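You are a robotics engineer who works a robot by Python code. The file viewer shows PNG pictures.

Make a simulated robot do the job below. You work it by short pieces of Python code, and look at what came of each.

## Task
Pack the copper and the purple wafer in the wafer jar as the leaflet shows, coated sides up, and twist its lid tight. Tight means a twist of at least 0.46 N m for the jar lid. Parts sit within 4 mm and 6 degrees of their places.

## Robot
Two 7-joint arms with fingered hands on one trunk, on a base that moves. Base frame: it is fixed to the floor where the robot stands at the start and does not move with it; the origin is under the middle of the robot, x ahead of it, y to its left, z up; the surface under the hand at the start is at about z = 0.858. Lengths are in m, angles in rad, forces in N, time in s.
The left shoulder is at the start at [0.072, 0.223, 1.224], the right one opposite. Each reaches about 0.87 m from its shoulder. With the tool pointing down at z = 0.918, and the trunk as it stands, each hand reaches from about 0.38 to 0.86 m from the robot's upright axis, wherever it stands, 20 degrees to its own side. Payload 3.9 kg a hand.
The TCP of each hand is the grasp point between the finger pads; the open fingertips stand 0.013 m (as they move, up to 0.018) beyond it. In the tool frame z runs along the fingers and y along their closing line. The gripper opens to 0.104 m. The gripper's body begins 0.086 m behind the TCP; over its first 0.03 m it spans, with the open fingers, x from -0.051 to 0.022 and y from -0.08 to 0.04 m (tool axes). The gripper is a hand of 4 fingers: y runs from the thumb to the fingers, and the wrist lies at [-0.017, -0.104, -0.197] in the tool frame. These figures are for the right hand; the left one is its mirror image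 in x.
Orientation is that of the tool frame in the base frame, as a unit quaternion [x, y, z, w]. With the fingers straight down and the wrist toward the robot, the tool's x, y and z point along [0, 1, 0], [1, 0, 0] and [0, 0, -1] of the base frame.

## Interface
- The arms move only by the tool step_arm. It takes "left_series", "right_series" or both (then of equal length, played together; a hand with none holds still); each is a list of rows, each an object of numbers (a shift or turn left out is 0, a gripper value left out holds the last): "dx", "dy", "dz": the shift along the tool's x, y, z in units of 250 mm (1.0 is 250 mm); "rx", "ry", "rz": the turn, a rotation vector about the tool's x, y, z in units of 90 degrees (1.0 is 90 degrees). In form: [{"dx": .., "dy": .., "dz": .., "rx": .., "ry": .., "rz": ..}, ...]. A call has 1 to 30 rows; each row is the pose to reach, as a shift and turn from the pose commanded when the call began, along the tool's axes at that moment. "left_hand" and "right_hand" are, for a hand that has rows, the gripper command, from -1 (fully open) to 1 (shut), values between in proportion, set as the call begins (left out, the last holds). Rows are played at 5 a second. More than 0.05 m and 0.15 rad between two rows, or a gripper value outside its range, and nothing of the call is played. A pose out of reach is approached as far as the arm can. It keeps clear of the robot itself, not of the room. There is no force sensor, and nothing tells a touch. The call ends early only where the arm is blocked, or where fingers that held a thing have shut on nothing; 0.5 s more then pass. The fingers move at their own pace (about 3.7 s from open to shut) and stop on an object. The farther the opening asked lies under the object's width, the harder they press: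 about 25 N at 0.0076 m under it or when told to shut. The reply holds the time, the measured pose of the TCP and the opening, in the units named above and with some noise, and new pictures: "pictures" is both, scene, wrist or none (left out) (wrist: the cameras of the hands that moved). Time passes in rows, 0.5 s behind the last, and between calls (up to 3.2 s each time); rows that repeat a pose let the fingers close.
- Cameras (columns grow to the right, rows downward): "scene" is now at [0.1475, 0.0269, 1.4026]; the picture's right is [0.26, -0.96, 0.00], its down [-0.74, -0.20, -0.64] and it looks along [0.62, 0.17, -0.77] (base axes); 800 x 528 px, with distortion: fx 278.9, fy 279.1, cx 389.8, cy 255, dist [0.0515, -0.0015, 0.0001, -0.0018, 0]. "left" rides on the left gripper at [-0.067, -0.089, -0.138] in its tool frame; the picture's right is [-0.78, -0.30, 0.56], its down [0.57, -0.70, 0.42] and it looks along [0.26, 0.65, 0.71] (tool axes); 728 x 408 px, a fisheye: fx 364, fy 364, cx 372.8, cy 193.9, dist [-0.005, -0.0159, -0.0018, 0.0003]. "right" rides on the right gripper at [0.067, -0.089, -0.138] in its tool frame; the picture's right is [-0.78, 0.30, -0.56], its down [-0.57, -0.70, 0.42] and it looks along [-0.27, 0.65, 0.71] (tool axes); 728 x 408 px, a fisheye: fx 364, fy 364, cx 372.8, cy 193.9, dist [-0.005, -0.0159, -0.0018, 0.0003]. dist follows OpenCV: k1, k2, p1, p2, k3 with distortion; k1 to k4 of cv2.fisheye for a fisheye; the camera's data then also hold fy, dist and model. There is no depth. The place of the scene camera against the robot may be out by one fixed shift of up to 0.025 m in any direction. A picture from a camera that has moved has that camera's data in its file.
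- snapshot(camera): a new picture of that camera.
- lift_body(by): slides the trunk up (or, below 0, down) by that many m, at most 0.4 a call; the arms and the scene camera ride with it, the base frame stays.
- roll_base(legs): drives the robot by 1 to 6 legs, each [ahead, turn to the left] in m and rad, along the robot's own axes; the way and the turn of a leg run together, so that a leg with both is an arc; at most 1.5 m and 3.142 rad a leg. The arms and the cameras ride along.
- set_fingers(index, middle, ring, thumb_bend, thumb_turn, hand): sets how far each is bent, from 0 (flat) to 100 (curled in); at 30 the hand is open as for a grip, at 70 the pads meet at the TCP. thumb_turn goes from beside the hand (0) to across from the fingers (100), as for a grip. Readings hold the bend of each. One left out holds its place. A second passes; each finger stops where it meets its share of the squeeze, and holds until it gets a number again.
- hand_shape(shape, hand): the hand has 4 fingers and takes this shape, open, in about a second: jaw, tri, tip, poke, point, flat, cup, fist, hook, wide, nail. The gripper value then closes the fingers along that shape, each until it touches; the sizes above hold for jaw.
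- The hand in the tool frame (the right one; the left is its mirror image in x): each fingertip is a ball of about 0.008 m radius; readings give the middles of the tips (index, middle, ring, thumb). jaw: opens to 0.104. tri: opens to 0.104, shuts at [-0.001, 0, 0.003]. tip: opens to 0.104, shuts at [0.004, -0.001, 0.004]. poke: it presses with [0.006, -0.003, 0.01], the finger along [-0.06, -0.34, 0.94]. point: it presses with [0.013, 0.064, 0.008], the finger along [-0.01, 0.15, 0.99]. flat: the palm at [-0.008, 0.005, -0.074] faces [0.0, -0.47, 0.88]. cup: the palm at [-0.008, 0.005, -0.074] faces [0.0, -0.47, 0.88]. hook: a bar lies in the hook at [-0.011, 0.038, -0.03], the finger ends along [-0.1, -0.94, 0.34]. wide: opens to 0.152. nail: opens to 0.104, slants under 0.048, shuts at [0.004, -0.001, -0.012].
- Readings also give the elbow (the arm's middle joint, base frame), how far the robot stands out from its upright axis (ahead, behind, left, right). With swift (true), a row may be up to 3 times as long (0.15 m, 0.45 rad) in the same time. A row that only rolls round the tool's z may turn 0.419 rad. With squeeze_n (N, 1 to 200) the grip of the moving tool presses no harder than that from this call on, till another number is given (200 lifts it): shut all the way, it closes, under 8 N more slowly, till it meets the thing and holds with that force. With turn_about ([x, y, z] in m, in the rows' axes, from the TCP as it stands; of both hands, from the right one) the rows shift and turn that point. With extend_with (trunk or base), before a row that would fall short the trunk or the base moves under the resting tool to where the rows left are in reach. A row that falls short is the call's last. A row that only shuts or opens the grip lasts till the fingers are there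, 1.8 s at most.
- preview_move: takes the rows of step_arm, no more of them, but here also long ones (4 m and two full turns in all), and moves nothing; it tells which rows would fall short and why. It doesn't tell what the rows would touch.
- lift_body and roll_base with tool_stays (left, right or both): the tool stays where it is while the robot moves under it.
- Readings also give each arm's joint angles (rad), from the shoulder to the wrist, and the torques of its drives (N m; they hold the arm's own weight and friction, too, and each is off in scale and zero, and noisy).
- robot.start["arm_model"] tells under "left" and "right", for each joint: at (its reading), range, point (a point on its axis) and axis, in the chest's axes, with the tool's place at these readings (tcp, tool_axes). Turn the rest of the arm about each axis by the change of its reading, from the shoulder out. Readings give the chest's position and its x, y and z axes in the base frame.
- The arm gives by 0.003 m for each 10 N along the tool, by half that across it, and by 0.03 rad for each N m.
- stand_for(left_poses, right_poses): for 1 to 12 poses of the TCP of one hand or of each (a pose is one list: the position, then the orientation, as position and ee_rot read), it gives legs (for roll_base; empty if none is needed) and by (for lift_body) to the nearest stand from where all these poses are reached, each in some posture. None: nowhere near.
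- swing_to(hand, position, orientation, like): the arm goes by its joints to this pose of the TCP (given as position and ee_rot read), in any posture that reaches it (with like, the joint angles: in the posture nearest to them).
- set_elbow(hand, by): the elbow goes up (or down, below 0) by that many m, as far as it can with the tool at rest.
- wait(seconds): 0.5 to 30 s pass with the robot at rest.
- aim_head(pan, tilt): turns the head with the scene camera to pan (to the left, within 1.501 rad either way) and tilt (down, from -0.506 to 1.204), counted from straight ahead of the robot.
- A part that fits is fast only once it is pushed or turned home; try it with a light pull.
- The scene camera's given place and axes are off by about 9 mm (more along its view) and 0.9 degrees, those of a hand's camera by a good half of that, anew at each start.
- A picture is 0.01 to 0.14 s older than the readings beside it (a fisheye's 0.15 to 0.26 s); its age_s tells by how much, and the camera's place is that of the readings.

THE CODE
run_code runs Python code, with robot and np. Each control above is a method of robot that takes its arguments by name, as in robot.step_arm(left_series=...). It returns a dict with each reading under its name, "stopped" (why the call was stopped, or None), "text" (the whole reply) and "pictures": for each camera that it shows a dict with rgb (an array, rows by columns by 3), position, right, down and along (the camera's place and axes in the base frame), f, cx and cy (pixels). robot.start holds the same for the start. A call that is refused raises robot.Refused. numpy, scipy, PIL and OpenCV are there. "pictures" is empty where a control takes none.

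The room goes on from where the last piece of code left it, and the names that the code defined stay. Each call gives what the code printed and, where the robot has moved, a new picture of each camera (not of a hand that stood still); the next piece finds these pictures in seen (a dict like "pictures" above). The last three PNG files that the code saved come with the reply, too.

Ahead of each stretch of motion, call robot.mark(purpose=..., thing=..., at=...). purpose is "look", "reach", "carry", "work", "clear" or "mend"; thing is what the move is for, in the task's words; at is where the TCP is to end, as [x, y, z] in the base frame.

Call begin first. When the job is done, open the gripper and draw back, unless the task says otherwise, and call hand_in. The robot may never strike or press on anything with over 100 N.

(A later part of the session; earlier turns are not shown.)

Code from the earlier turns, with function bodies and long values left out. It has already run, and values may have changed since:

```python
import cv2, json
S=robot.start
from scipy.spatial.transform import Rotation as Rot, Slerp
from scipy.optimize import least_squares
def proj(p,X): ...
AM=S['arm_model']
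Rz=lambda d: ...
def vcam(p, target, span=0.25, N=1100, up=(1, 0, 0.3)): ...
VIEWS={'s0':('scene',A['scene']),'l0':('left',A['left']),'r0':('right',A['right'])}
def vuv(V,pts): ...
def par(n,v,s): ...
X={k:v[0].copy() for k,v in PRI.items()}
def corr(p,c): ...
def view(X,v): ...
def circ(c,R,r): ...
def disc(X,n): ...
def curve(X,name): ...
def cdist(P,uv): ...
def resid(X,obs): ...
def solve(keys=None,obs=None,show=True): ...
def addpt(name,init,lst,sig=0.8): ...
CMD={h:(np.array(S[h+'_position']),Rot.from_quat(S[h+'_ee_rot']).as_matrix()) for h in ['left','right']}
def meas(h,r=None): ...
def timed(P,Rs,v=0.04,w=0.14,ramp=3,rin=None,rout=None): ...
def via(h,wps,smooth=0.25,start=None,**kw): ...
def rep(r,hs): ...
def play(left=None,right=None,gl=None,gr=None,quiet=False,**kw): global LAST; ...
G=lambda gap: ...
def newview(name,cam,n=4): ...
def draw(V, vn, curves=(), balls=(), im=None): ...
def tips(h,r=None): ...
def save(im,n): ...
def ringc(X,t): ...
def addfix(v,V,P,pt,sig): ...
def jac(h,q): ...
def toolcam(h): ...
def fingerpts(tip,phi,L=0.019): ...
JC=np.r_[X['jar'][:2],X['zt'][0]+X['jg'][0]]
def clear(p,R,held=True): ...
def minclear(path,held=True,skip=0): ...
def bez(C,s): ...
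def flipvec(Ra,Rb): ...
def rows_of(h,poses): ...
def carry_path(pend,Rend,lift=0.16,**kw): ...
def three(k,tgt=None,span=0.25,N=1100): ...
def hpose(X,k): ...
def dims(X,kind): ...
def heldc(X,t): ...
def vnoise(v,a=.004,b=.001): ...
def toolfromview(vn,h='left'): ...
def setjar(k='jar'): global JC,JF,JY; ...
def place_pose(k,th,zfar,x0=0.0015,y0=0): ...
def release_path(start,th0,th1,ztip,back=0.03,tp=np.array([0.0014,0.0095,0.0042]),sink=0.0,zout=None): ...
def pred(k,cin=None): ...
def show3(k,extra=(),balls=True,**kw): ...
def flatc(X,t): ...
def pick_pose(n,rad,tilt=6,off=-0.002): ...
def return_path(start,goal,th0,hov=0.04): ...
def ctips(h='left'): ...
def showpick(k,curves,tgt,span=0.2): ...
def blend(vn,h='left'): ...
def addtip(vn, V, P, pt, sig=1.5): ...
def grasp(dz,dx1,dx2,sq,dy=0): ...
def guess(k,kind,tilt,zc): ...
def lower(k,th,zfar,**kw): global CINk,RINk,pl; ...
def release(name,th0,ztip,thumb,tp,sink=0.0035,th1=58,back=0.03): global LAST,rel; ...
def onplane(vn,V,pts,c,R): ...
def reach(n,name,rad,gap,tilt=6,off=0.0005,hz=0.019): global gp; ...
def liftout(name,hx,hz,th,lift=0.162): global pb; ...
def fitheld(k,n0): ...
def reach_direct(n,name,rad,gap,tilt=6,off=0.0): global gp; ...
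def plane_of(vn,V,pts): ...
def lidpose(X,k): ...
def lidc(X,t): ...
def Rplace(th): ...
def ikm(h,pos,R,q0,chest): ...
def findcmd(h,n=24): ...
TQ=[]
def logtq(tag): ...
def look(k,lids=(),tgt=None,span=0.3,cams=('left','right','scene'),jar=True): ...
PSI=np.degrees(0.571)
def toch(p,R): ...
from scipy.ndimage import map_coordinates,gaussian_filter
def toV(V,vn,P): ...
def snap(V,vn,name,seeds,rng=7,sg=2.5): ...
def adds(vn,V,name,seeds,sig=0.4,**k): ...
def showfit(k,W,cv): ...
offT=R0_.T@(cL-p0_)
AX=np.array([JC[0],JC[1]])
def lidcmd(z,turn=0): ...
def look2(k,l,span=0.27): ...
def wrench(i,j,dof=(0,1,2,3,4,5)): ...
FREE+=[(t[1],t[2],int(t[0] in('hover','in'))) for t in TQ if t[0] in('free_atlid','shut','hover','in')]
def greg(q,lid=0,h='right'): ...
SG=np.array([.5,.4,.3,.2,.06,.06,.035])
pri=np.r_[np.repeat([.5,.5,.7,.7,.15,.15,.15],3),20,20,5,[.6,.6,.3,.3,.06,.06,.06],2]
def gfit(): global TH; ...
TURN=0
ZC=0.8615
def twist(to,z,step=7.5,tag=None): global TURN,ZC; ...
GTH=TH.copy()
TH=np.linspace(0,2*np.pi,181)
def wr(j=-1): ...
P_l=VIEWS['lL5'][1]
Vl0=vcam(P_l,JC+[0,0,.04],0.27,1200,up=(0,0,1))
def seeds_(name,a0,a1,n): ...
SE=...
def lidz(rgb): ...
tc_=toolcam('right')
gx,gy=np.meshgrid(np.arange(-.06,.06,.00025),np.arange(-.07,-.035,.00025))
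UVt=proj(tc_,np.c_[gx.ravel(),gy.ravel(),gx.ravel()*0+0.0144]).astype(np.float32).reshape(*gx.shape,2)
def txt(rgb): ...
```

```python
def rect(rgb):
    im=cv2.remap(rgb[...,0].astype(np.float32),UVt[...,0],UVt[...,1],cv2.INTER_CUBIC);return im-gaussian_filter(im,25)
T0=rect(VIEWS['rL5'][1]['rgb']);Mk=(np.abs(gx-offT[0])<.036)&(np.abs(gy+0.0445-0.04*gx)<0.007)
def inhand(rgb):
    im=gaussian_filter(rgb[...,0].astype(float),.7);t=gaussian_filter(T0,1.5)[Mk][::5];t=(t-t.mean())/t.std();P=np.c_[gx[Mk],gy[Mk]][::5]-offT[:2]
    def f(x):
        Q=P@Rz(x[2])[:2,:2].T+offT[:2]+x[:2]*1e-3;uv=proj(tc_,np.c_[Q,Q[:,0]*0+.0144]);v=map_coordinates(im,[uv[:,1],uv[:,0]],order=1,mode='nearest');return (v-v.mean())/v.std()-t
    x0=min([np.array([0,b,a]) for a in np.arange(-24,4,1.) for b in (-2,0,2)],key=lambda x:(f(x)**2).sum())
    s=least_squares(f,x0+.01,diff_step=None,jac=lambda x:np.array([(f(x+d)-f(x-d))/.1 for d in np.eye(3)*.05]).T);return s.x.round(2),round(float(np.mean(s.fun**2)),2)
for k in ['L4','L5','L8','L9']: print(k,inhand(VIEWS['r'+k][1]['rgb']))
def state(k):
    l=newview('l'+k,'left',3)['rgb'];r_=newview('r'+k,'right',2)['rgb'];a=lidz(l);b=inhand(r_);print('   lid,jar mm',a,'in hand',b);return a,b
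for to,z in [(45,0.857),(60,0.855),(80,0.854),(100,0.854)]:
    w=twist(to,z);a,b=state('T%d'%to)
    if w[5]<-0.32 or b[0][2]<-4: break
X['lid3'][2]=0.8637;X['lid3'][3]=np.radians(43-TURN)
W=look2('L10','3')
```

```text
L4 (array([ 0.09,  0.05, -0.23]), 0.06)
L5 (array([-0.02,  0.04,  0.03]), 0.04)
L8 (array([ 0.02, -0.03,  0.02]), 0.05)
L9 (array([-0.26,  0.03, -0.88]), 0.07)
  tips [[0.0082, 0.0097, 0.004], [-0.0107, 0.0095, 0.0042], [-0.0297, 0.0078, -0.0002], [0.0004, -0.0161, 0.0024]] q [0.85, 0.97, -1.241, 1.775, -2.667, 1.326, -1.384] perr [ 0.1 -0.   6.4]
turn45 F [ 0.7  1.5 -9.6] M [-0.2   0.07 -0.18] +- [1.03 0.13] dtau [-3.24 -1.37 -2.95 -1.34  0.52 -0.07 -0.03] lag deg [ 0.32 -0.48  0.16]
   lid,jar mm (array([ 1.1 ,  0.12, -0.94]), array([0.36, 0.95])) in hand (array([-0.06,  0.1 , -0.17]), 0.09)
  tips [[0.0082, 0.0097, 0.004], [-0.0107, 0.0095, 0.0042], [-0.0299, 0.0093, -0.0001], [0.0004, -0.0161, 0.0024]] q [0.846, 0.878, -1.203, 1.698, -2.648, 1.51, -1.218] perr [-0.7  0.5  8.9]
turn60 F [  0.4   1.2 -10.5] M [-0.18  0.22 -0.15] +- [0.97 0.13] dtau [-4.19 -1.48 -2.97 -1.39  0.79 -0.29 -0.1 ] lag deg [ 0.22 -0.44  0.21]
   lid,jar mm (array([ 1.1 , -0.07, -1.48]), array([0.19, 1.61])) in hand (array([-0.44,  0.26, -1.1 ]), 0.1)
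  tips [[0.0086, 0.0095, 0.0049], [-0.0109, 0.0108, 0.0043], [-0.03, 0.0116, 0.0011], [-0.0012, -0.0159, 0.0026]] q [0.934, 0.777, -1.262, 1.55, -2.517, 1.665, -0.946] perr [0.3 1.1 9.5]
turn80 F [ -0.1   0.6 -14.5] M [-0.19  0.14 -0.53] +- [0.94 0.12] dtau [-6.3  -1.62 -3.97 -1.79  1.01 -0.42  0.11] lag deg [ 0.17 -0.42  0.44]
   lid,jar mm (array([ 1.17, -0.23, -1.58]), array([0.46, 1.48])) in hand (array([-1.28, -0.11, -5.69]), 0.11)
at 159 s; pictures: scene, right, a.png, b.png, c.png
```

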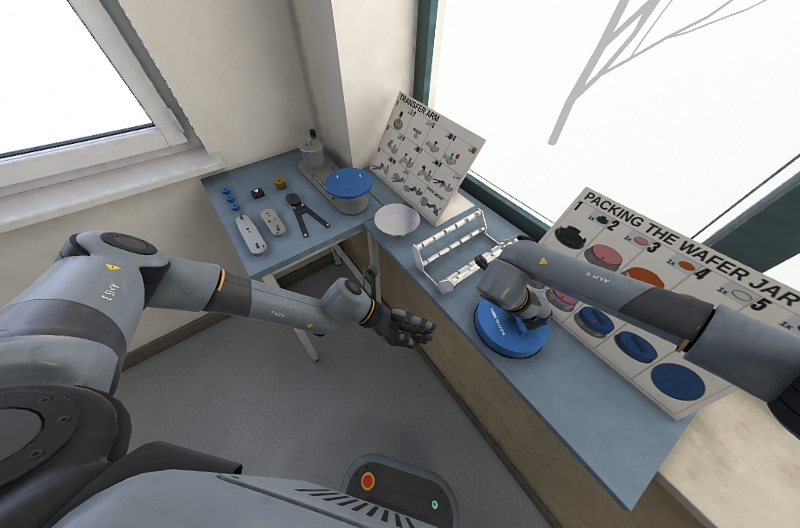

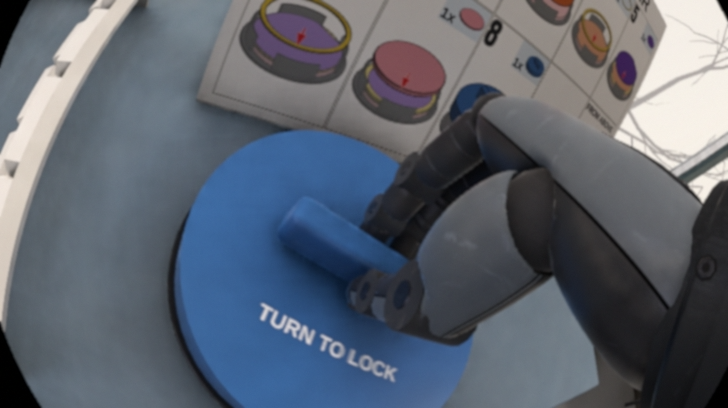

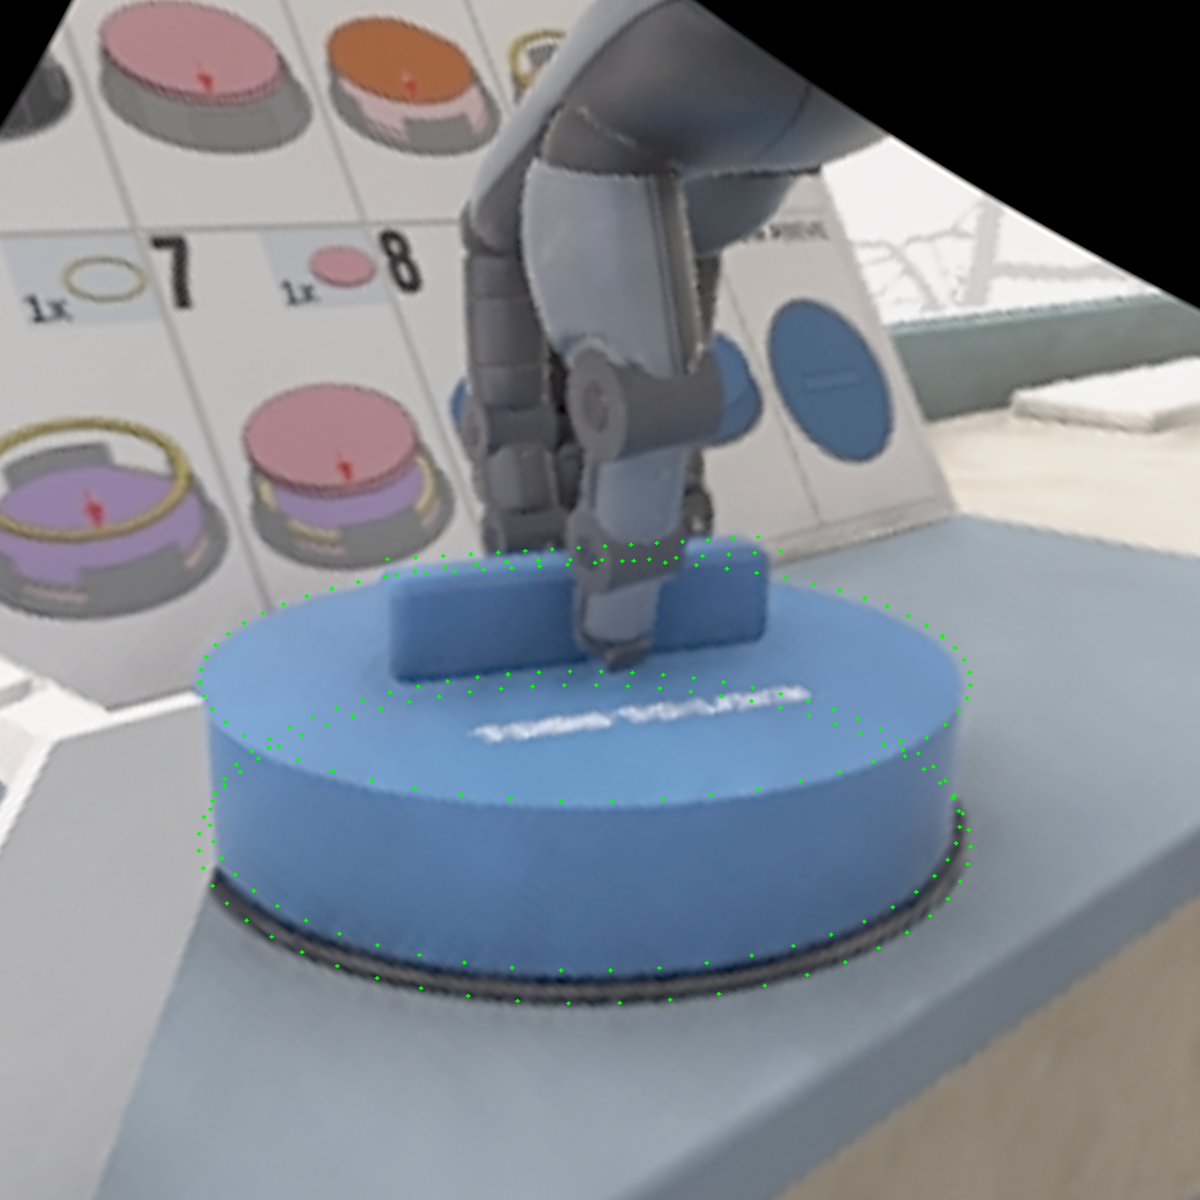

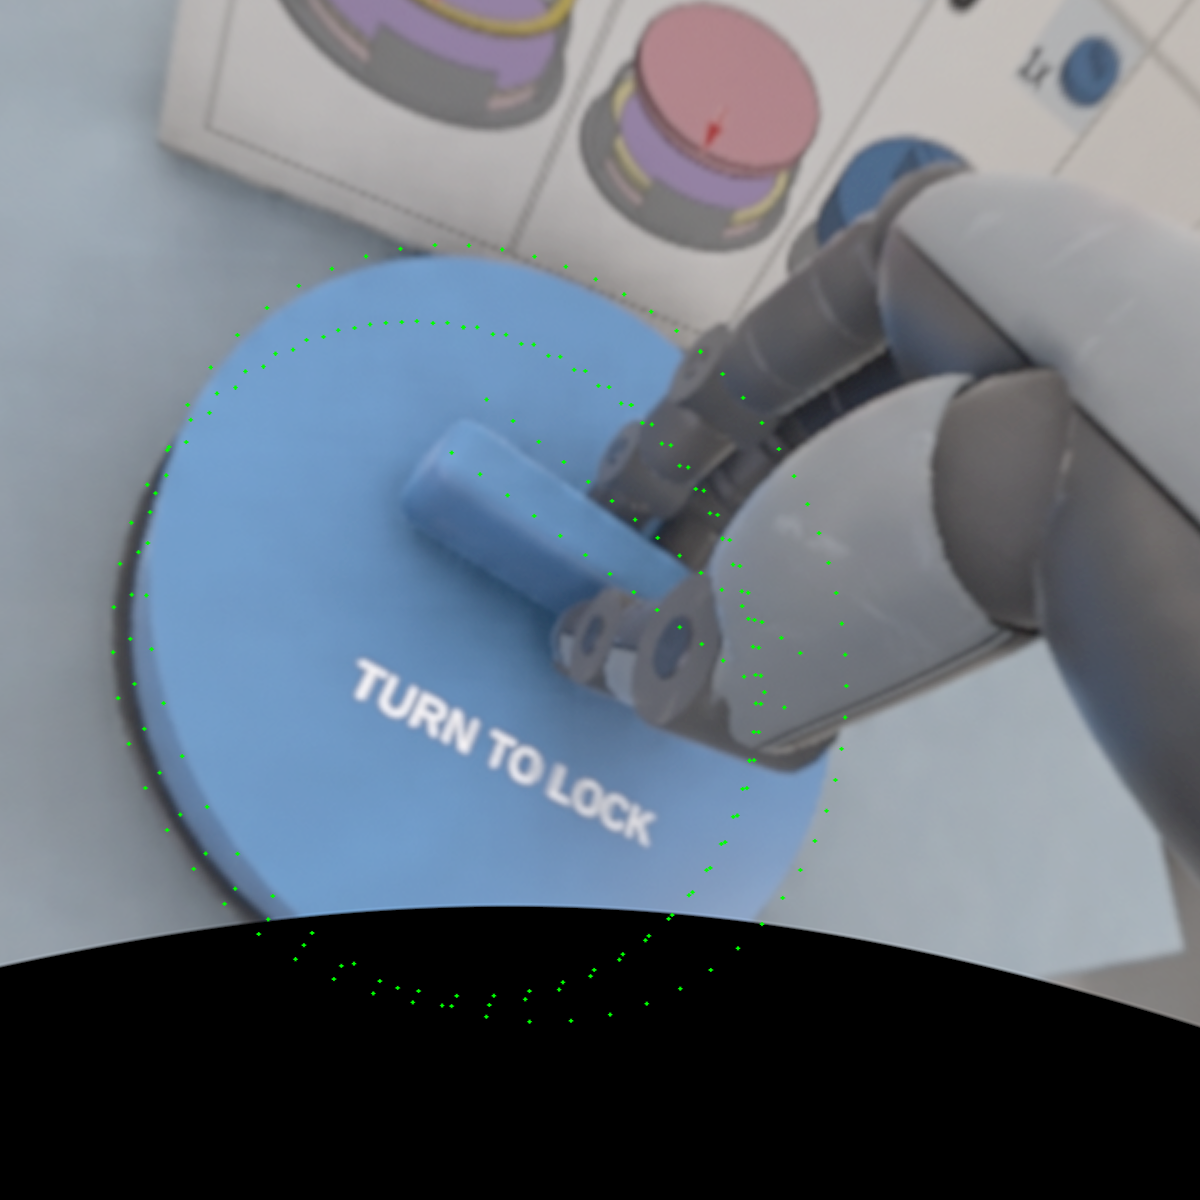

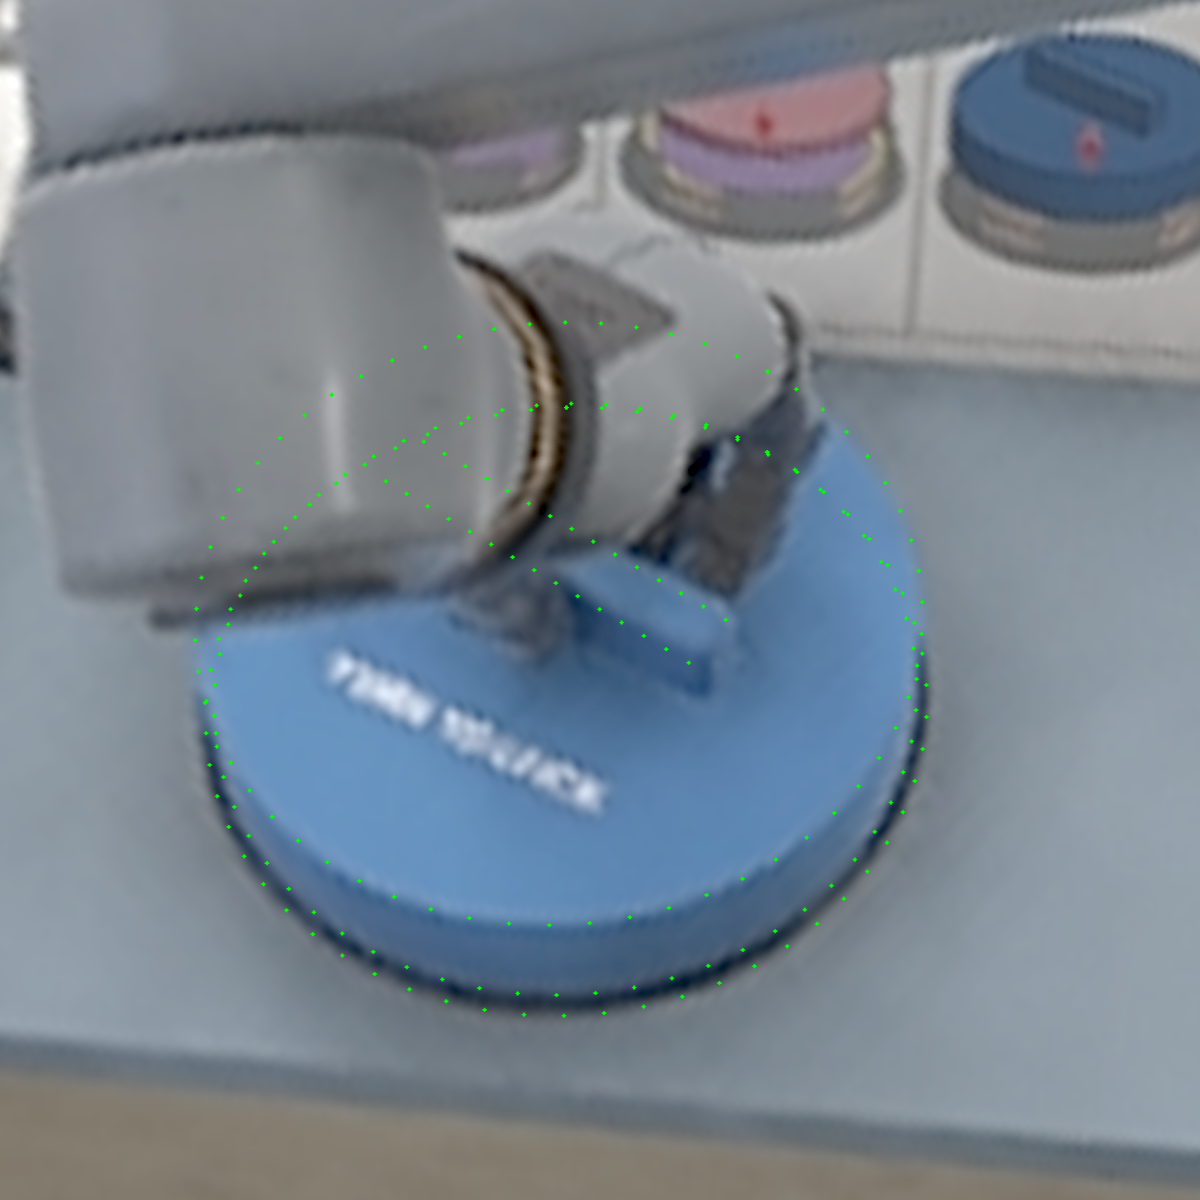

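```python
w=twist(87,0.851,step=3.5);a,b=state('T87')
X['lid3'][3]=np.radians(43-TURN-b[0][2])
W=look2('L11','3')
```

```text
tips [[0.0076, 0.0091, 0.0038], [-0.0109, 0.0108, 0.0043], [-0.0305, 0.013, 0.0019], [-0.0023, -0.016, 0.0024]] q [0.977, 0.742, -1.299, 1.477, -2.443, 1.693, -0.848] perr [ 1.3  0.7 11.5]
turn87 F [ -1.3   1.4 -19.2] M [-0.12  0.24 -0.53] +- [0.94 0.12] dtau [-8.93 -2.82 -4.63 -1.35  1.5  -1.08  0.03] lag deg [ 0.1  -0.48  0.52]
   lid,jar mm (array([ 1.27,  0.1 , -1.38]), array([0.94, 1.26])) in hand (array([-2.52, -0.48, -9.71]), 0.15)
at 159 s; pictures: scene, right, a.png, b.png, c.png
```

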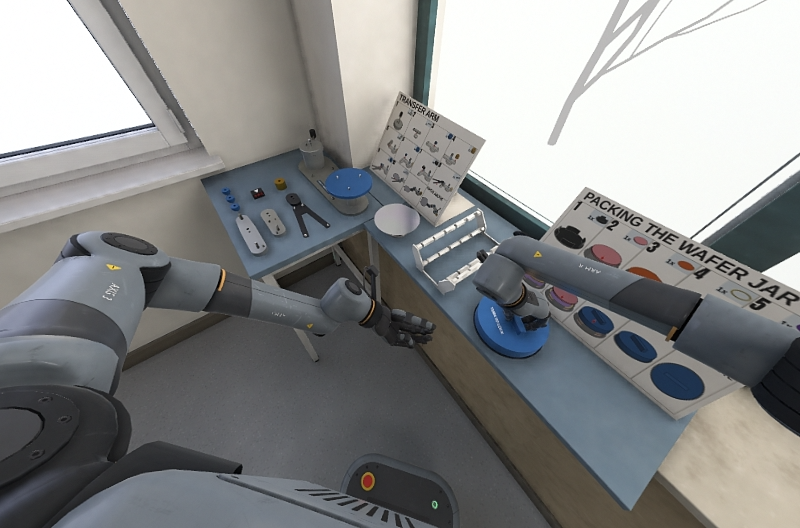

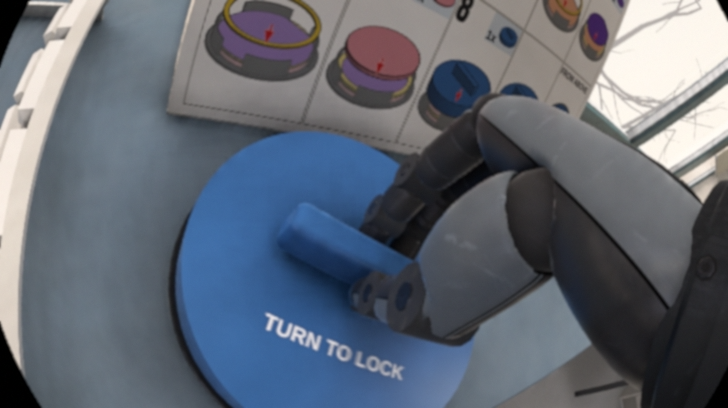

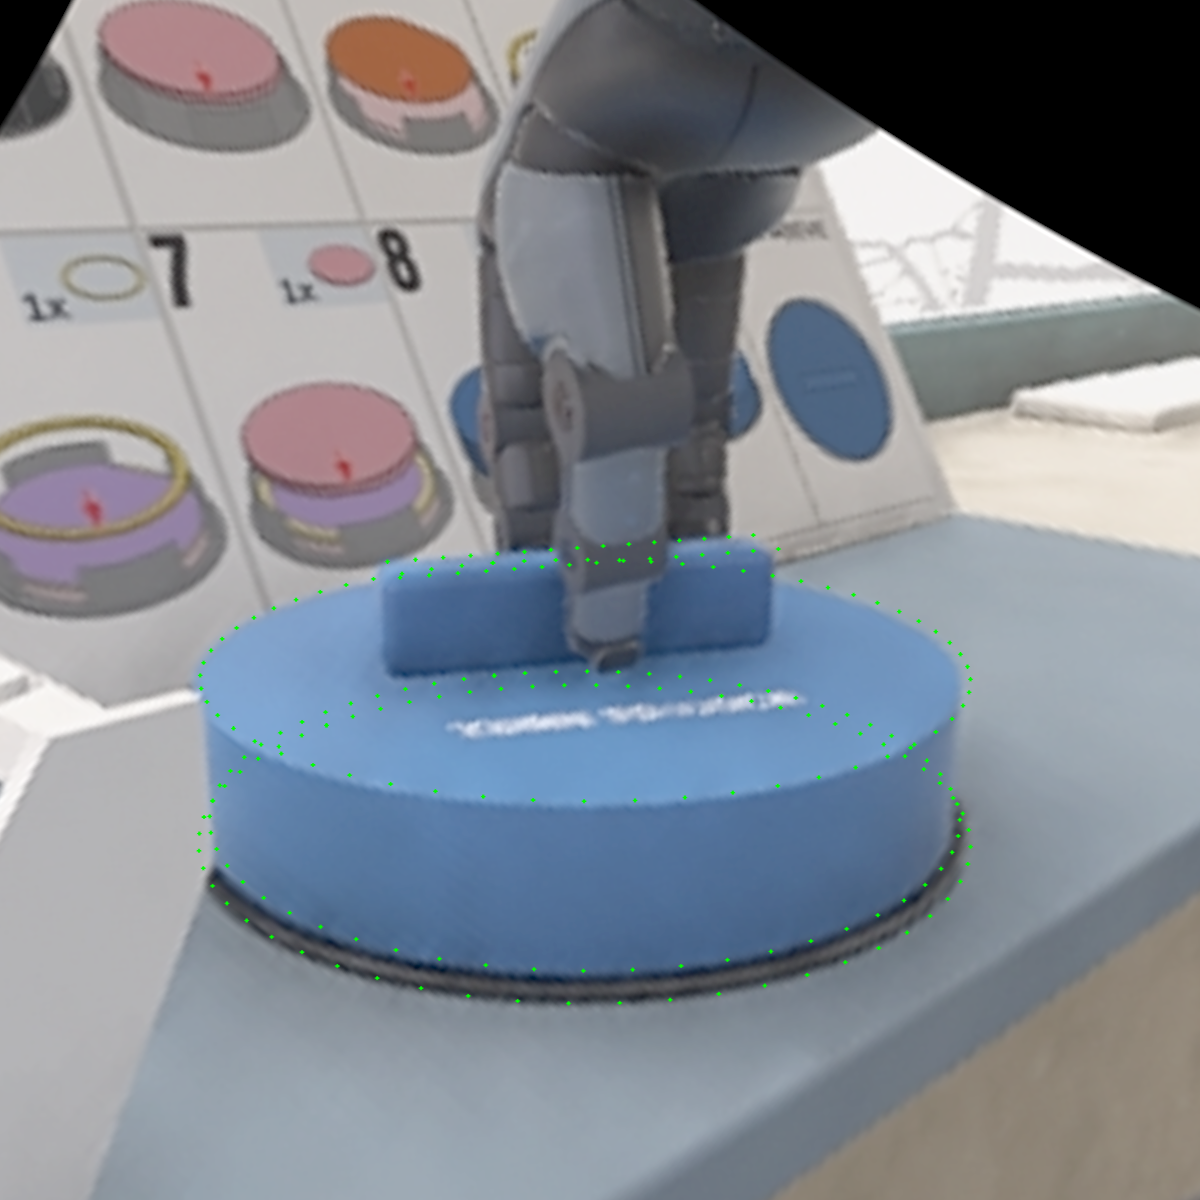

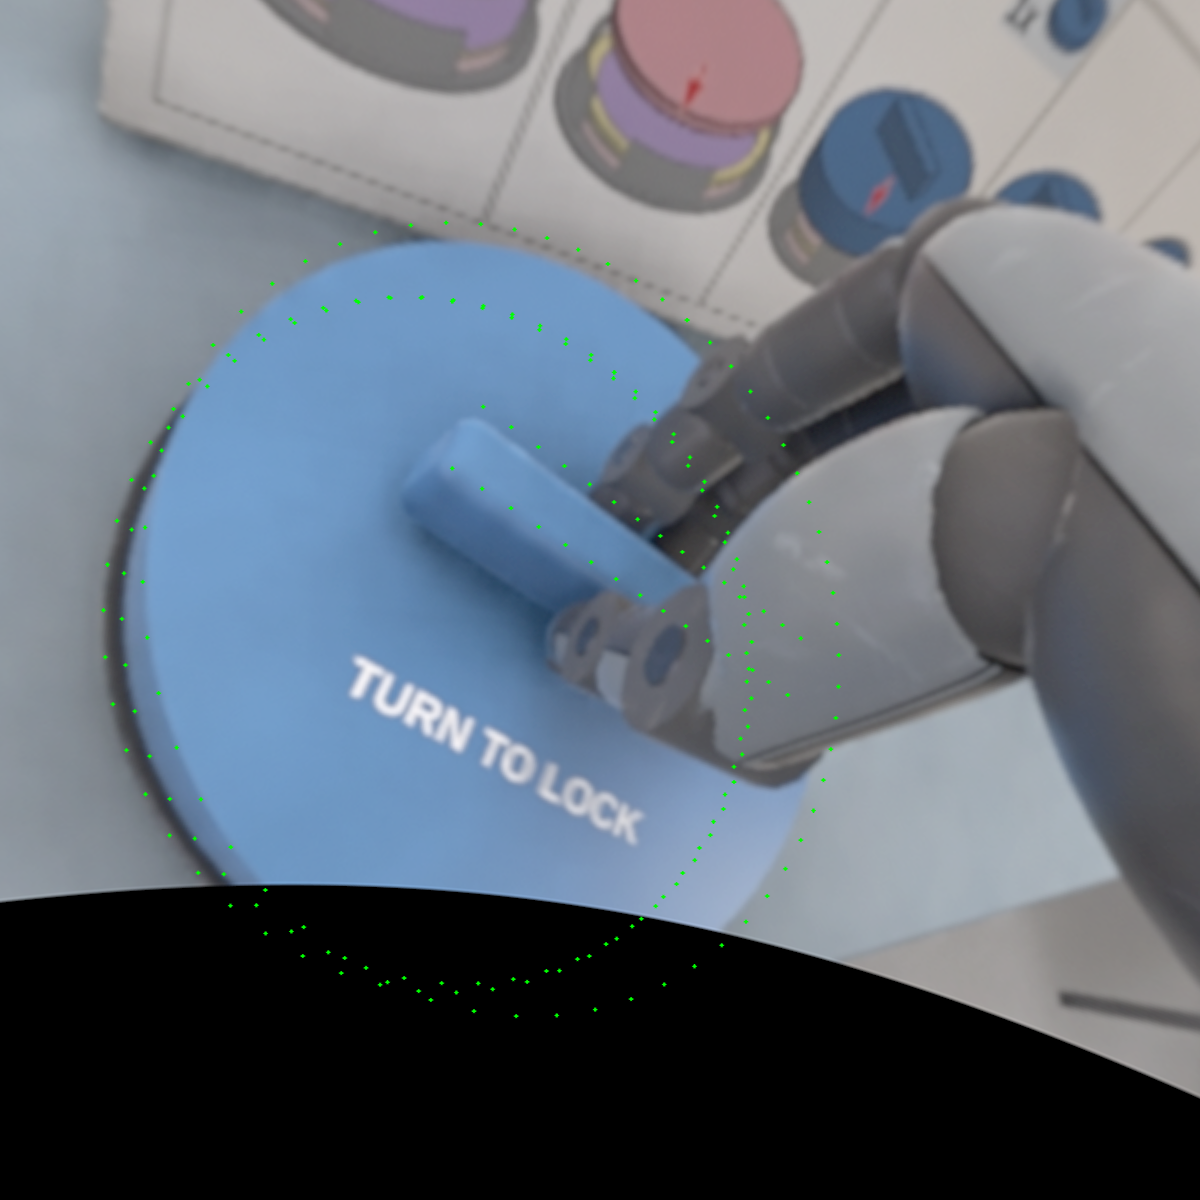

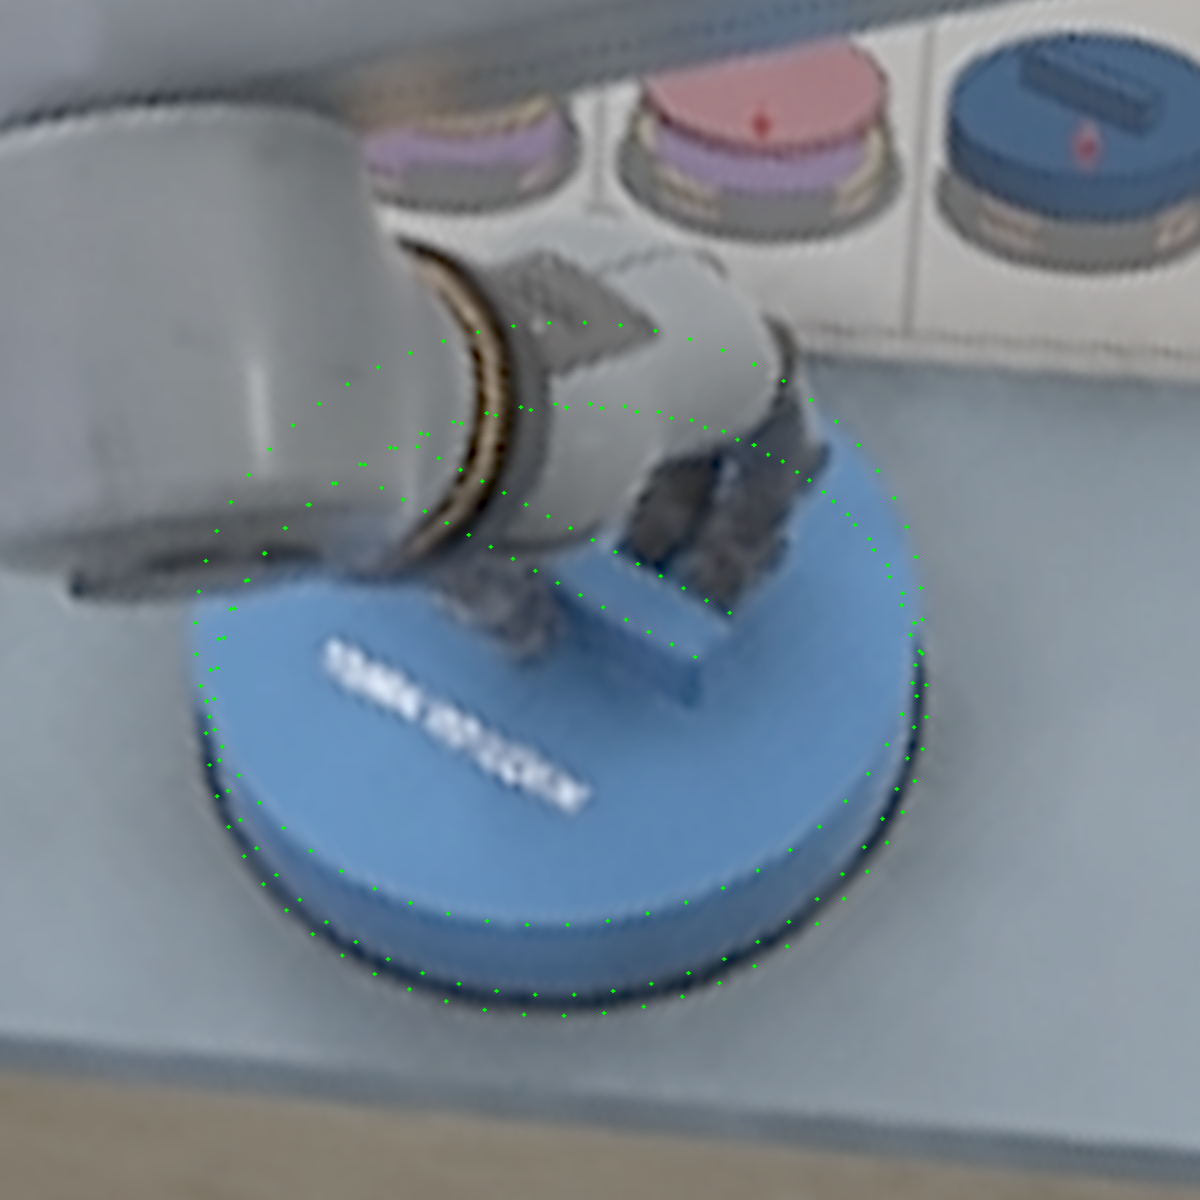

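```python
for to,z in [(94,0.8495),(101,0.8485)]:
    w=twist(to,z,step=3.5);a,b=state('T%d'%to);print('lid angle',TURN+b[0][2])
    if w[5]<-0.75 or b[0][2]<-17: break
X['lid3'][3]=np.radians(43-TURN-b[0][2])
W=look2('L12','3')
```

```text
tips [[0.0073, 0.0083, 0.0043], [-0.0118, 0.0124, 0.0043], [-0.0308, 0.0144, 0.0011], [-0.0041, -0.0154, 0.0021]] q [0.993, 0.705, -1.3, 1.41, -2.395, 1.733, -0.77] perr [ 2.1  0.9 12.8]
turn94 F [ -4.6   1.1 -21.9] M [-0.08  0.28 -0.72] +- [0.93 0.12] dtau [-11.15  -4.21  -5.41  -0.6    2.37  -1.24   0.01] lag deg [-0.08 -0.58  0.48]
   lid,jar mm (array([ 0.9 , -0.15, -1.55]), array([0.06, 1.77])) in hand (array([ -3.61,  -0.79, -13.73]), 0.15)
lid angle 80.27
  tips [[0.0071, 0.0074, 0.0034], [-0.0118, 0.0124, 0.0043], [-0.0311, 0.0171, 0.0007], [-0.0049, -0.0163, 0.0024]] q [0.988, 0.67, -1.274, 1.346, -2.365, 1.775, -0.709] perr [ 2.4  0.7 13.5]
turn101 F [ -5.2   2.4 -24.2] M [-0.07  0.19 -0.77] +- [0.92 0.12] dtau [-12.55  -5.32  -5.01  -0.44   2.38  -1.71   0.05] lag deg [-0.23 -0.41  0.91]
   lid,jar mm (array([ 0.87, -0.36, -1.7 ]), array([-0.11,  1.87])) in hand (array([ -0.14,  -2.19, -17.23]), 0.99)
lid angle 83.77
at 161 s; pictures: scene, right, a.png, b.png, c.png
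```

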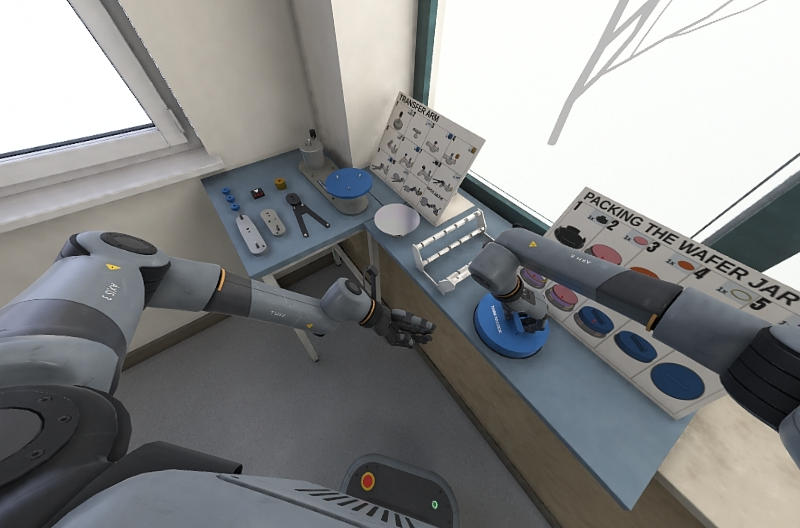

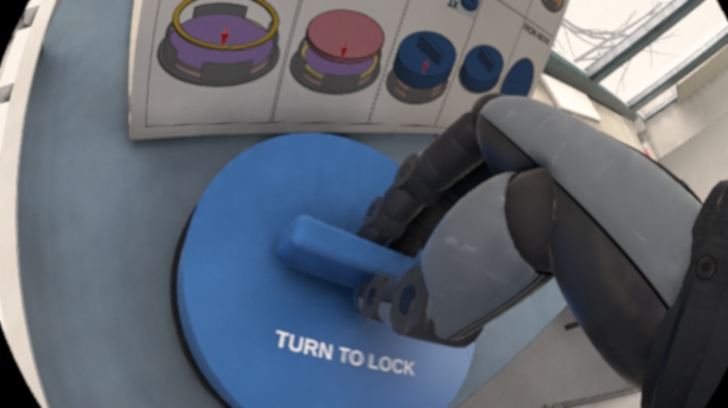

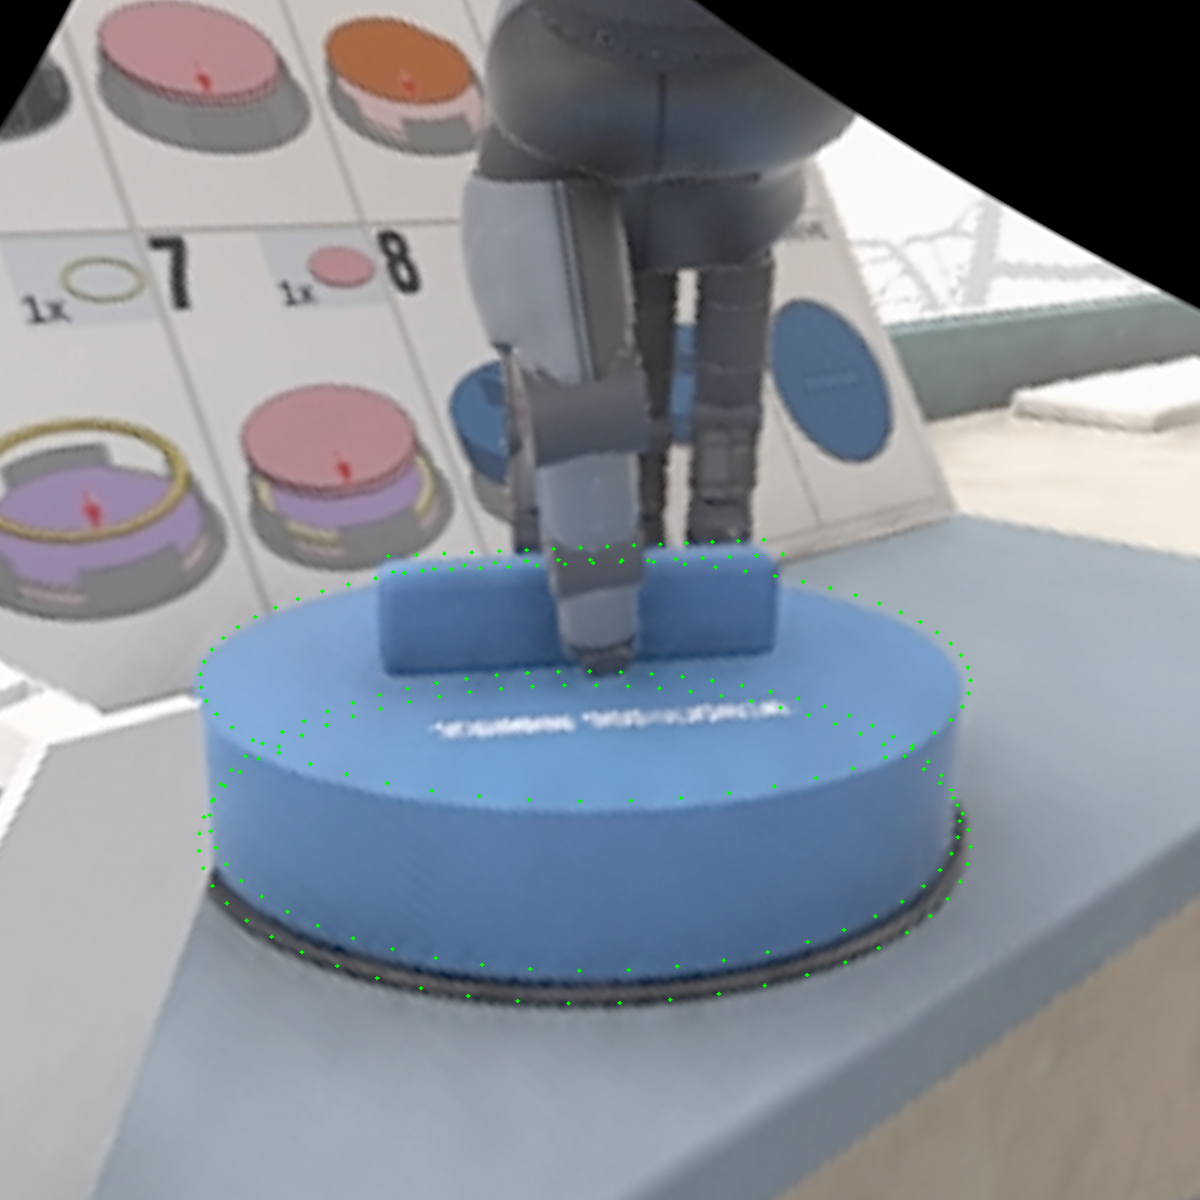

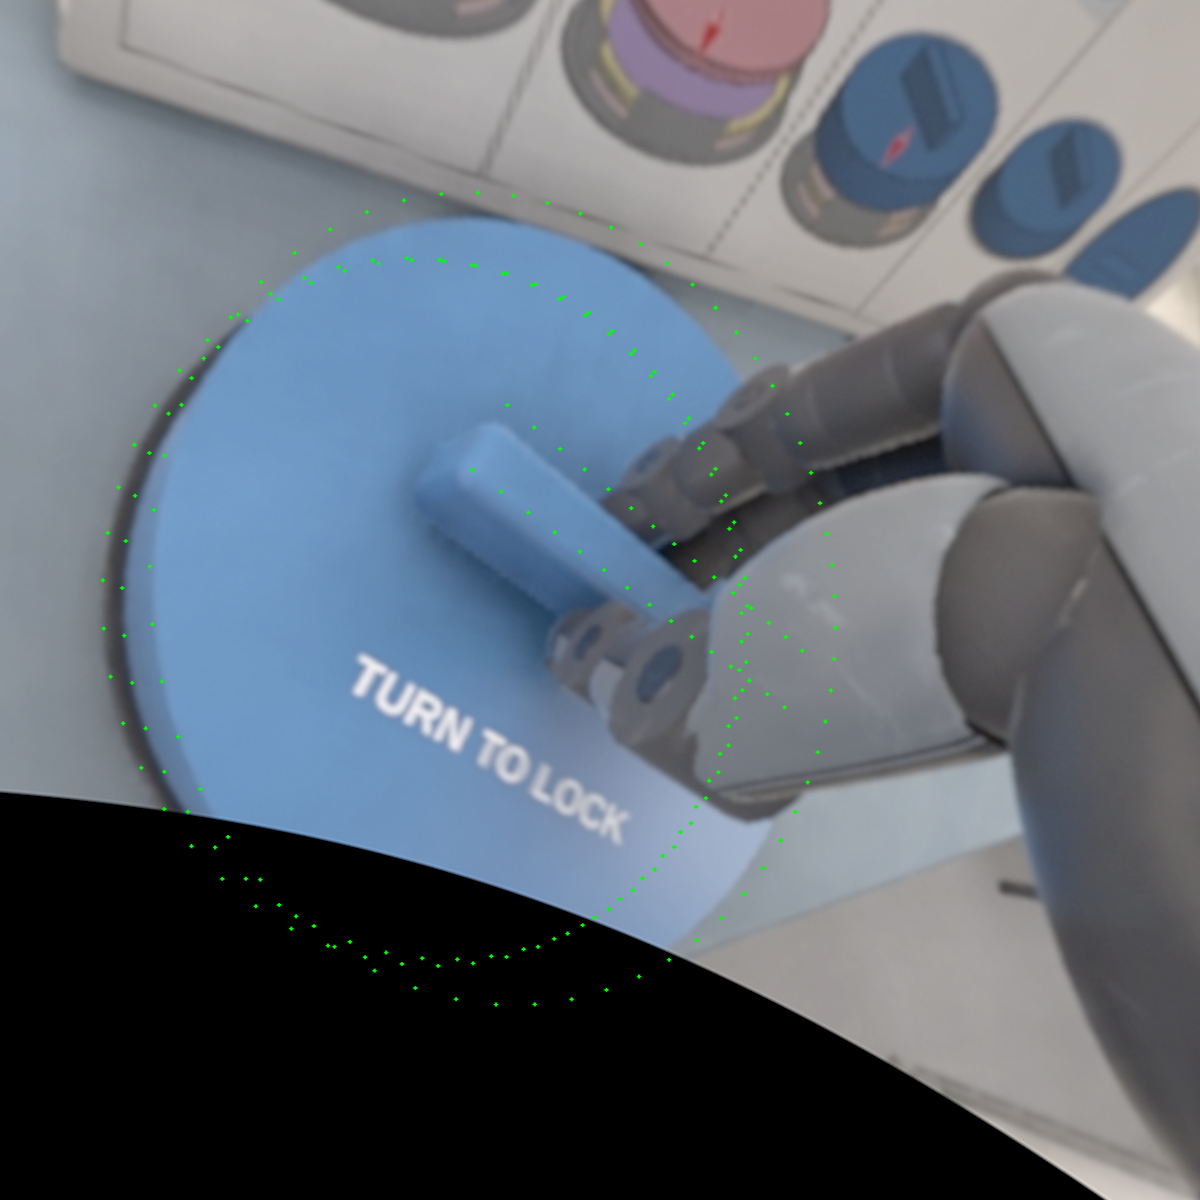

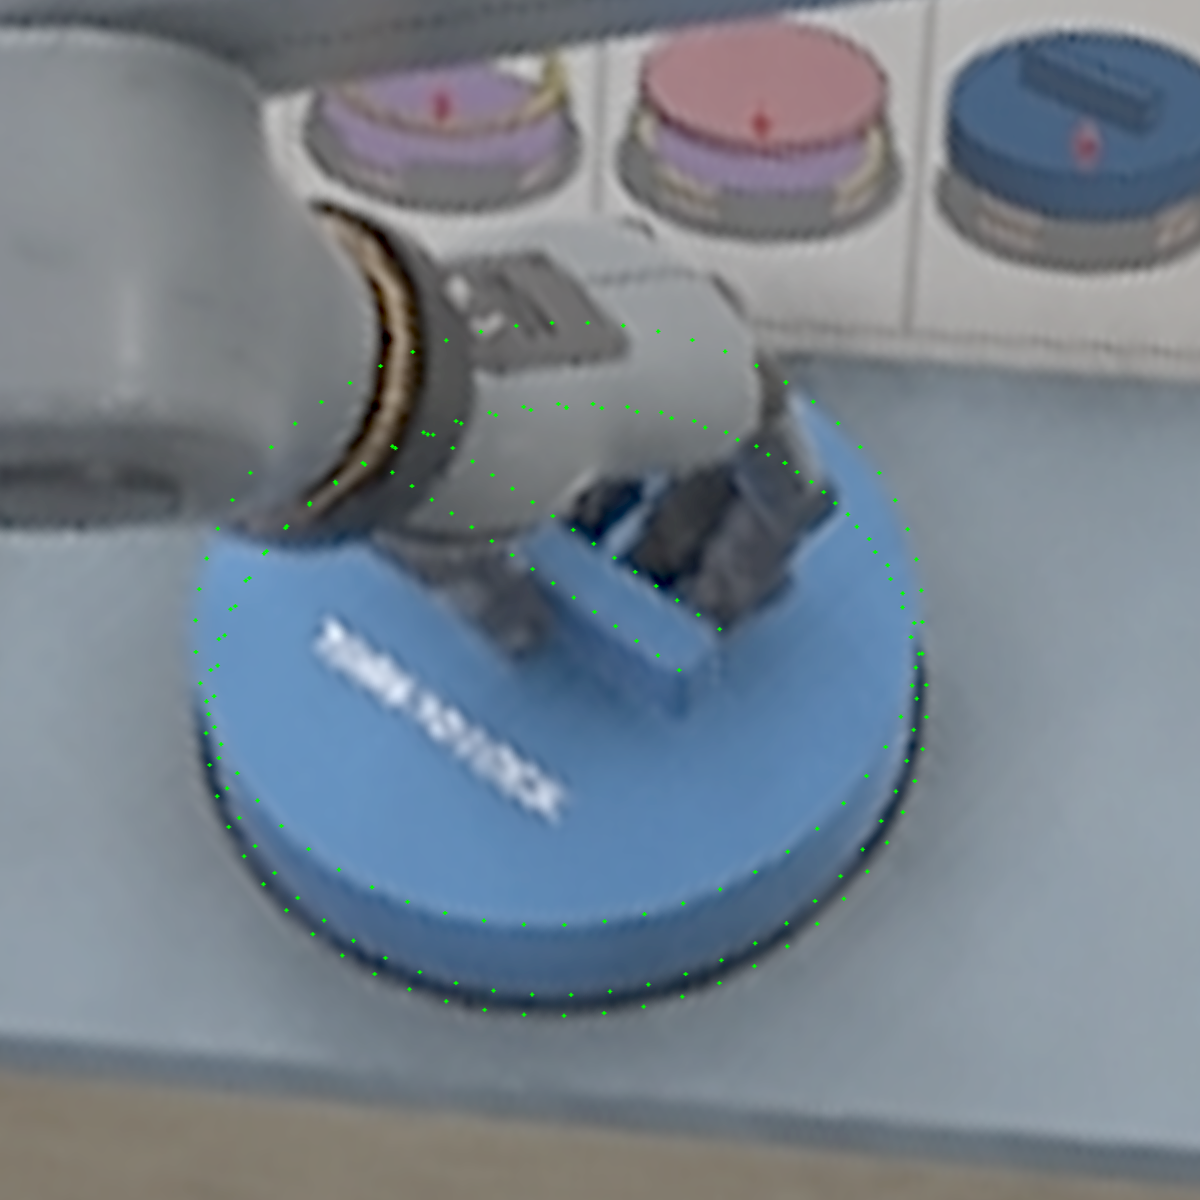

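```python
def inhand(rgb):
    im=gaussian_filter(rgb[...,0].astype(float),.7);im=im-gaussian_filter(im,12);t=gaussian_filter(T0,1.5)[Mk][::5];t=(t-t.mean())/t.std();P=np.c_[gx[Mk],gy[Mk]][::5]-offT[:2]
    def f(x):
        Q=P@Rz(x[2])[:2,:2].T+offT[:2]+x[:2]*1e-3;uv=proj(tc_,np.c_[Q,Q[:,0]*0+.0144]);v=map_coordinates(im,[uv[:,1],uv[:,0]],order=1,mode='nearest');return (v-v.mean())/v.std()-t
    x0=min([np.array([c,b,a]) for a in np.arange(-28,4,1.5) for b in (-2,-.5,1) for c in (-6,-4,-2,0)],key=lambda x:(f(x)**2).sum())
    s=least_squares(f,x0+.01,jac=lambda x:np.array([(f(x+d)-f(x-d))/.1 for d in np.eye(3)*.05]).T);return s.x.round(2),round(float(np.mean(s.fun**2)),2)
for k,t_ in [('T60',60),('T80',80),('T87',87),('T94',94),('T101',101)]:
    b=inhand(VIEWS['r'+k][1]['rgb']);print(k,b,t_+b[0][2])
def ease(z,k):
    global ZC
    r=play(right=[lidcmd(z,TURN)],quiet=True);ZC=z;logtq(k);w=wr();a,b=state(k);print('lid angle',TURN+b[0][2],r['right_fingertips']);return w,b
for z,k in [(0.8525,'E1'),(0.856,'E2')]:
    w,b=ease(z,k)
    if w[5]>-0.5: break
```

```text
T60 (array([-0.48,  0.28, -1.05]), 0.05) 58.95
T80 (array([-1.29, -0.07, -5.67]), 0.07) 74.33
T87 (array([-2.53, -0.45, -9.7 ]), 0.11) 77.3
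T94 (array([ -3.62,  -0.76, -13.72]), 0.11) 80.28
T101 (array([ -4.75,  -1.05, -17.04]), 0.14) 83.96000000000001
E1 F [ -3.7   0.8 -16.7] M [ 0.06  0.06 -0.51] +- [0.92 0.12] dtau [-8.71 -2.98 -3.79 -0.29  1.57 -1.12  0.09] lag deg [-0.16 -0.27  0.91]
   lid,jar mm (array([ 0.68, -0.4 , -1.69]), array([-0.45,  1.77])) in hand (array([ -4.75,  -0.96, -17.41]), 0.13)
lid angle 83.59 [[0.0071, 0.0074, 0.0034], [-0.0118, 0.0124, 0.0043], [-0.0311, 0.0171, 0.0007], [-0.0049, -0.0163, 0.0024]]
E2 F [-0.7  1.  -9.8] M [-0.1   0.1  -0.53] +- [0.92 0.12] dtau [-4.78 -1.55 -1.78 -0.84  0.68 -0.6   0.21] lag deg [-0.12 -0.38  0.44]
   lid,jar mm (array([-0.12, -0.28, -1.39]), array([-1.18,  1.28])) in hand (array([ -4.26,  -1.05, -16.15]), 0.11)
lid angle 84.85 [[0.0071, 0.0074, 0.0034], [-0.0118, 0.0124, 0.0043], [-0.0311, 0.0163, 0.0012], [-0.0049, -0.0163, 0.0024]]
at 162 s; pictures: scene
```

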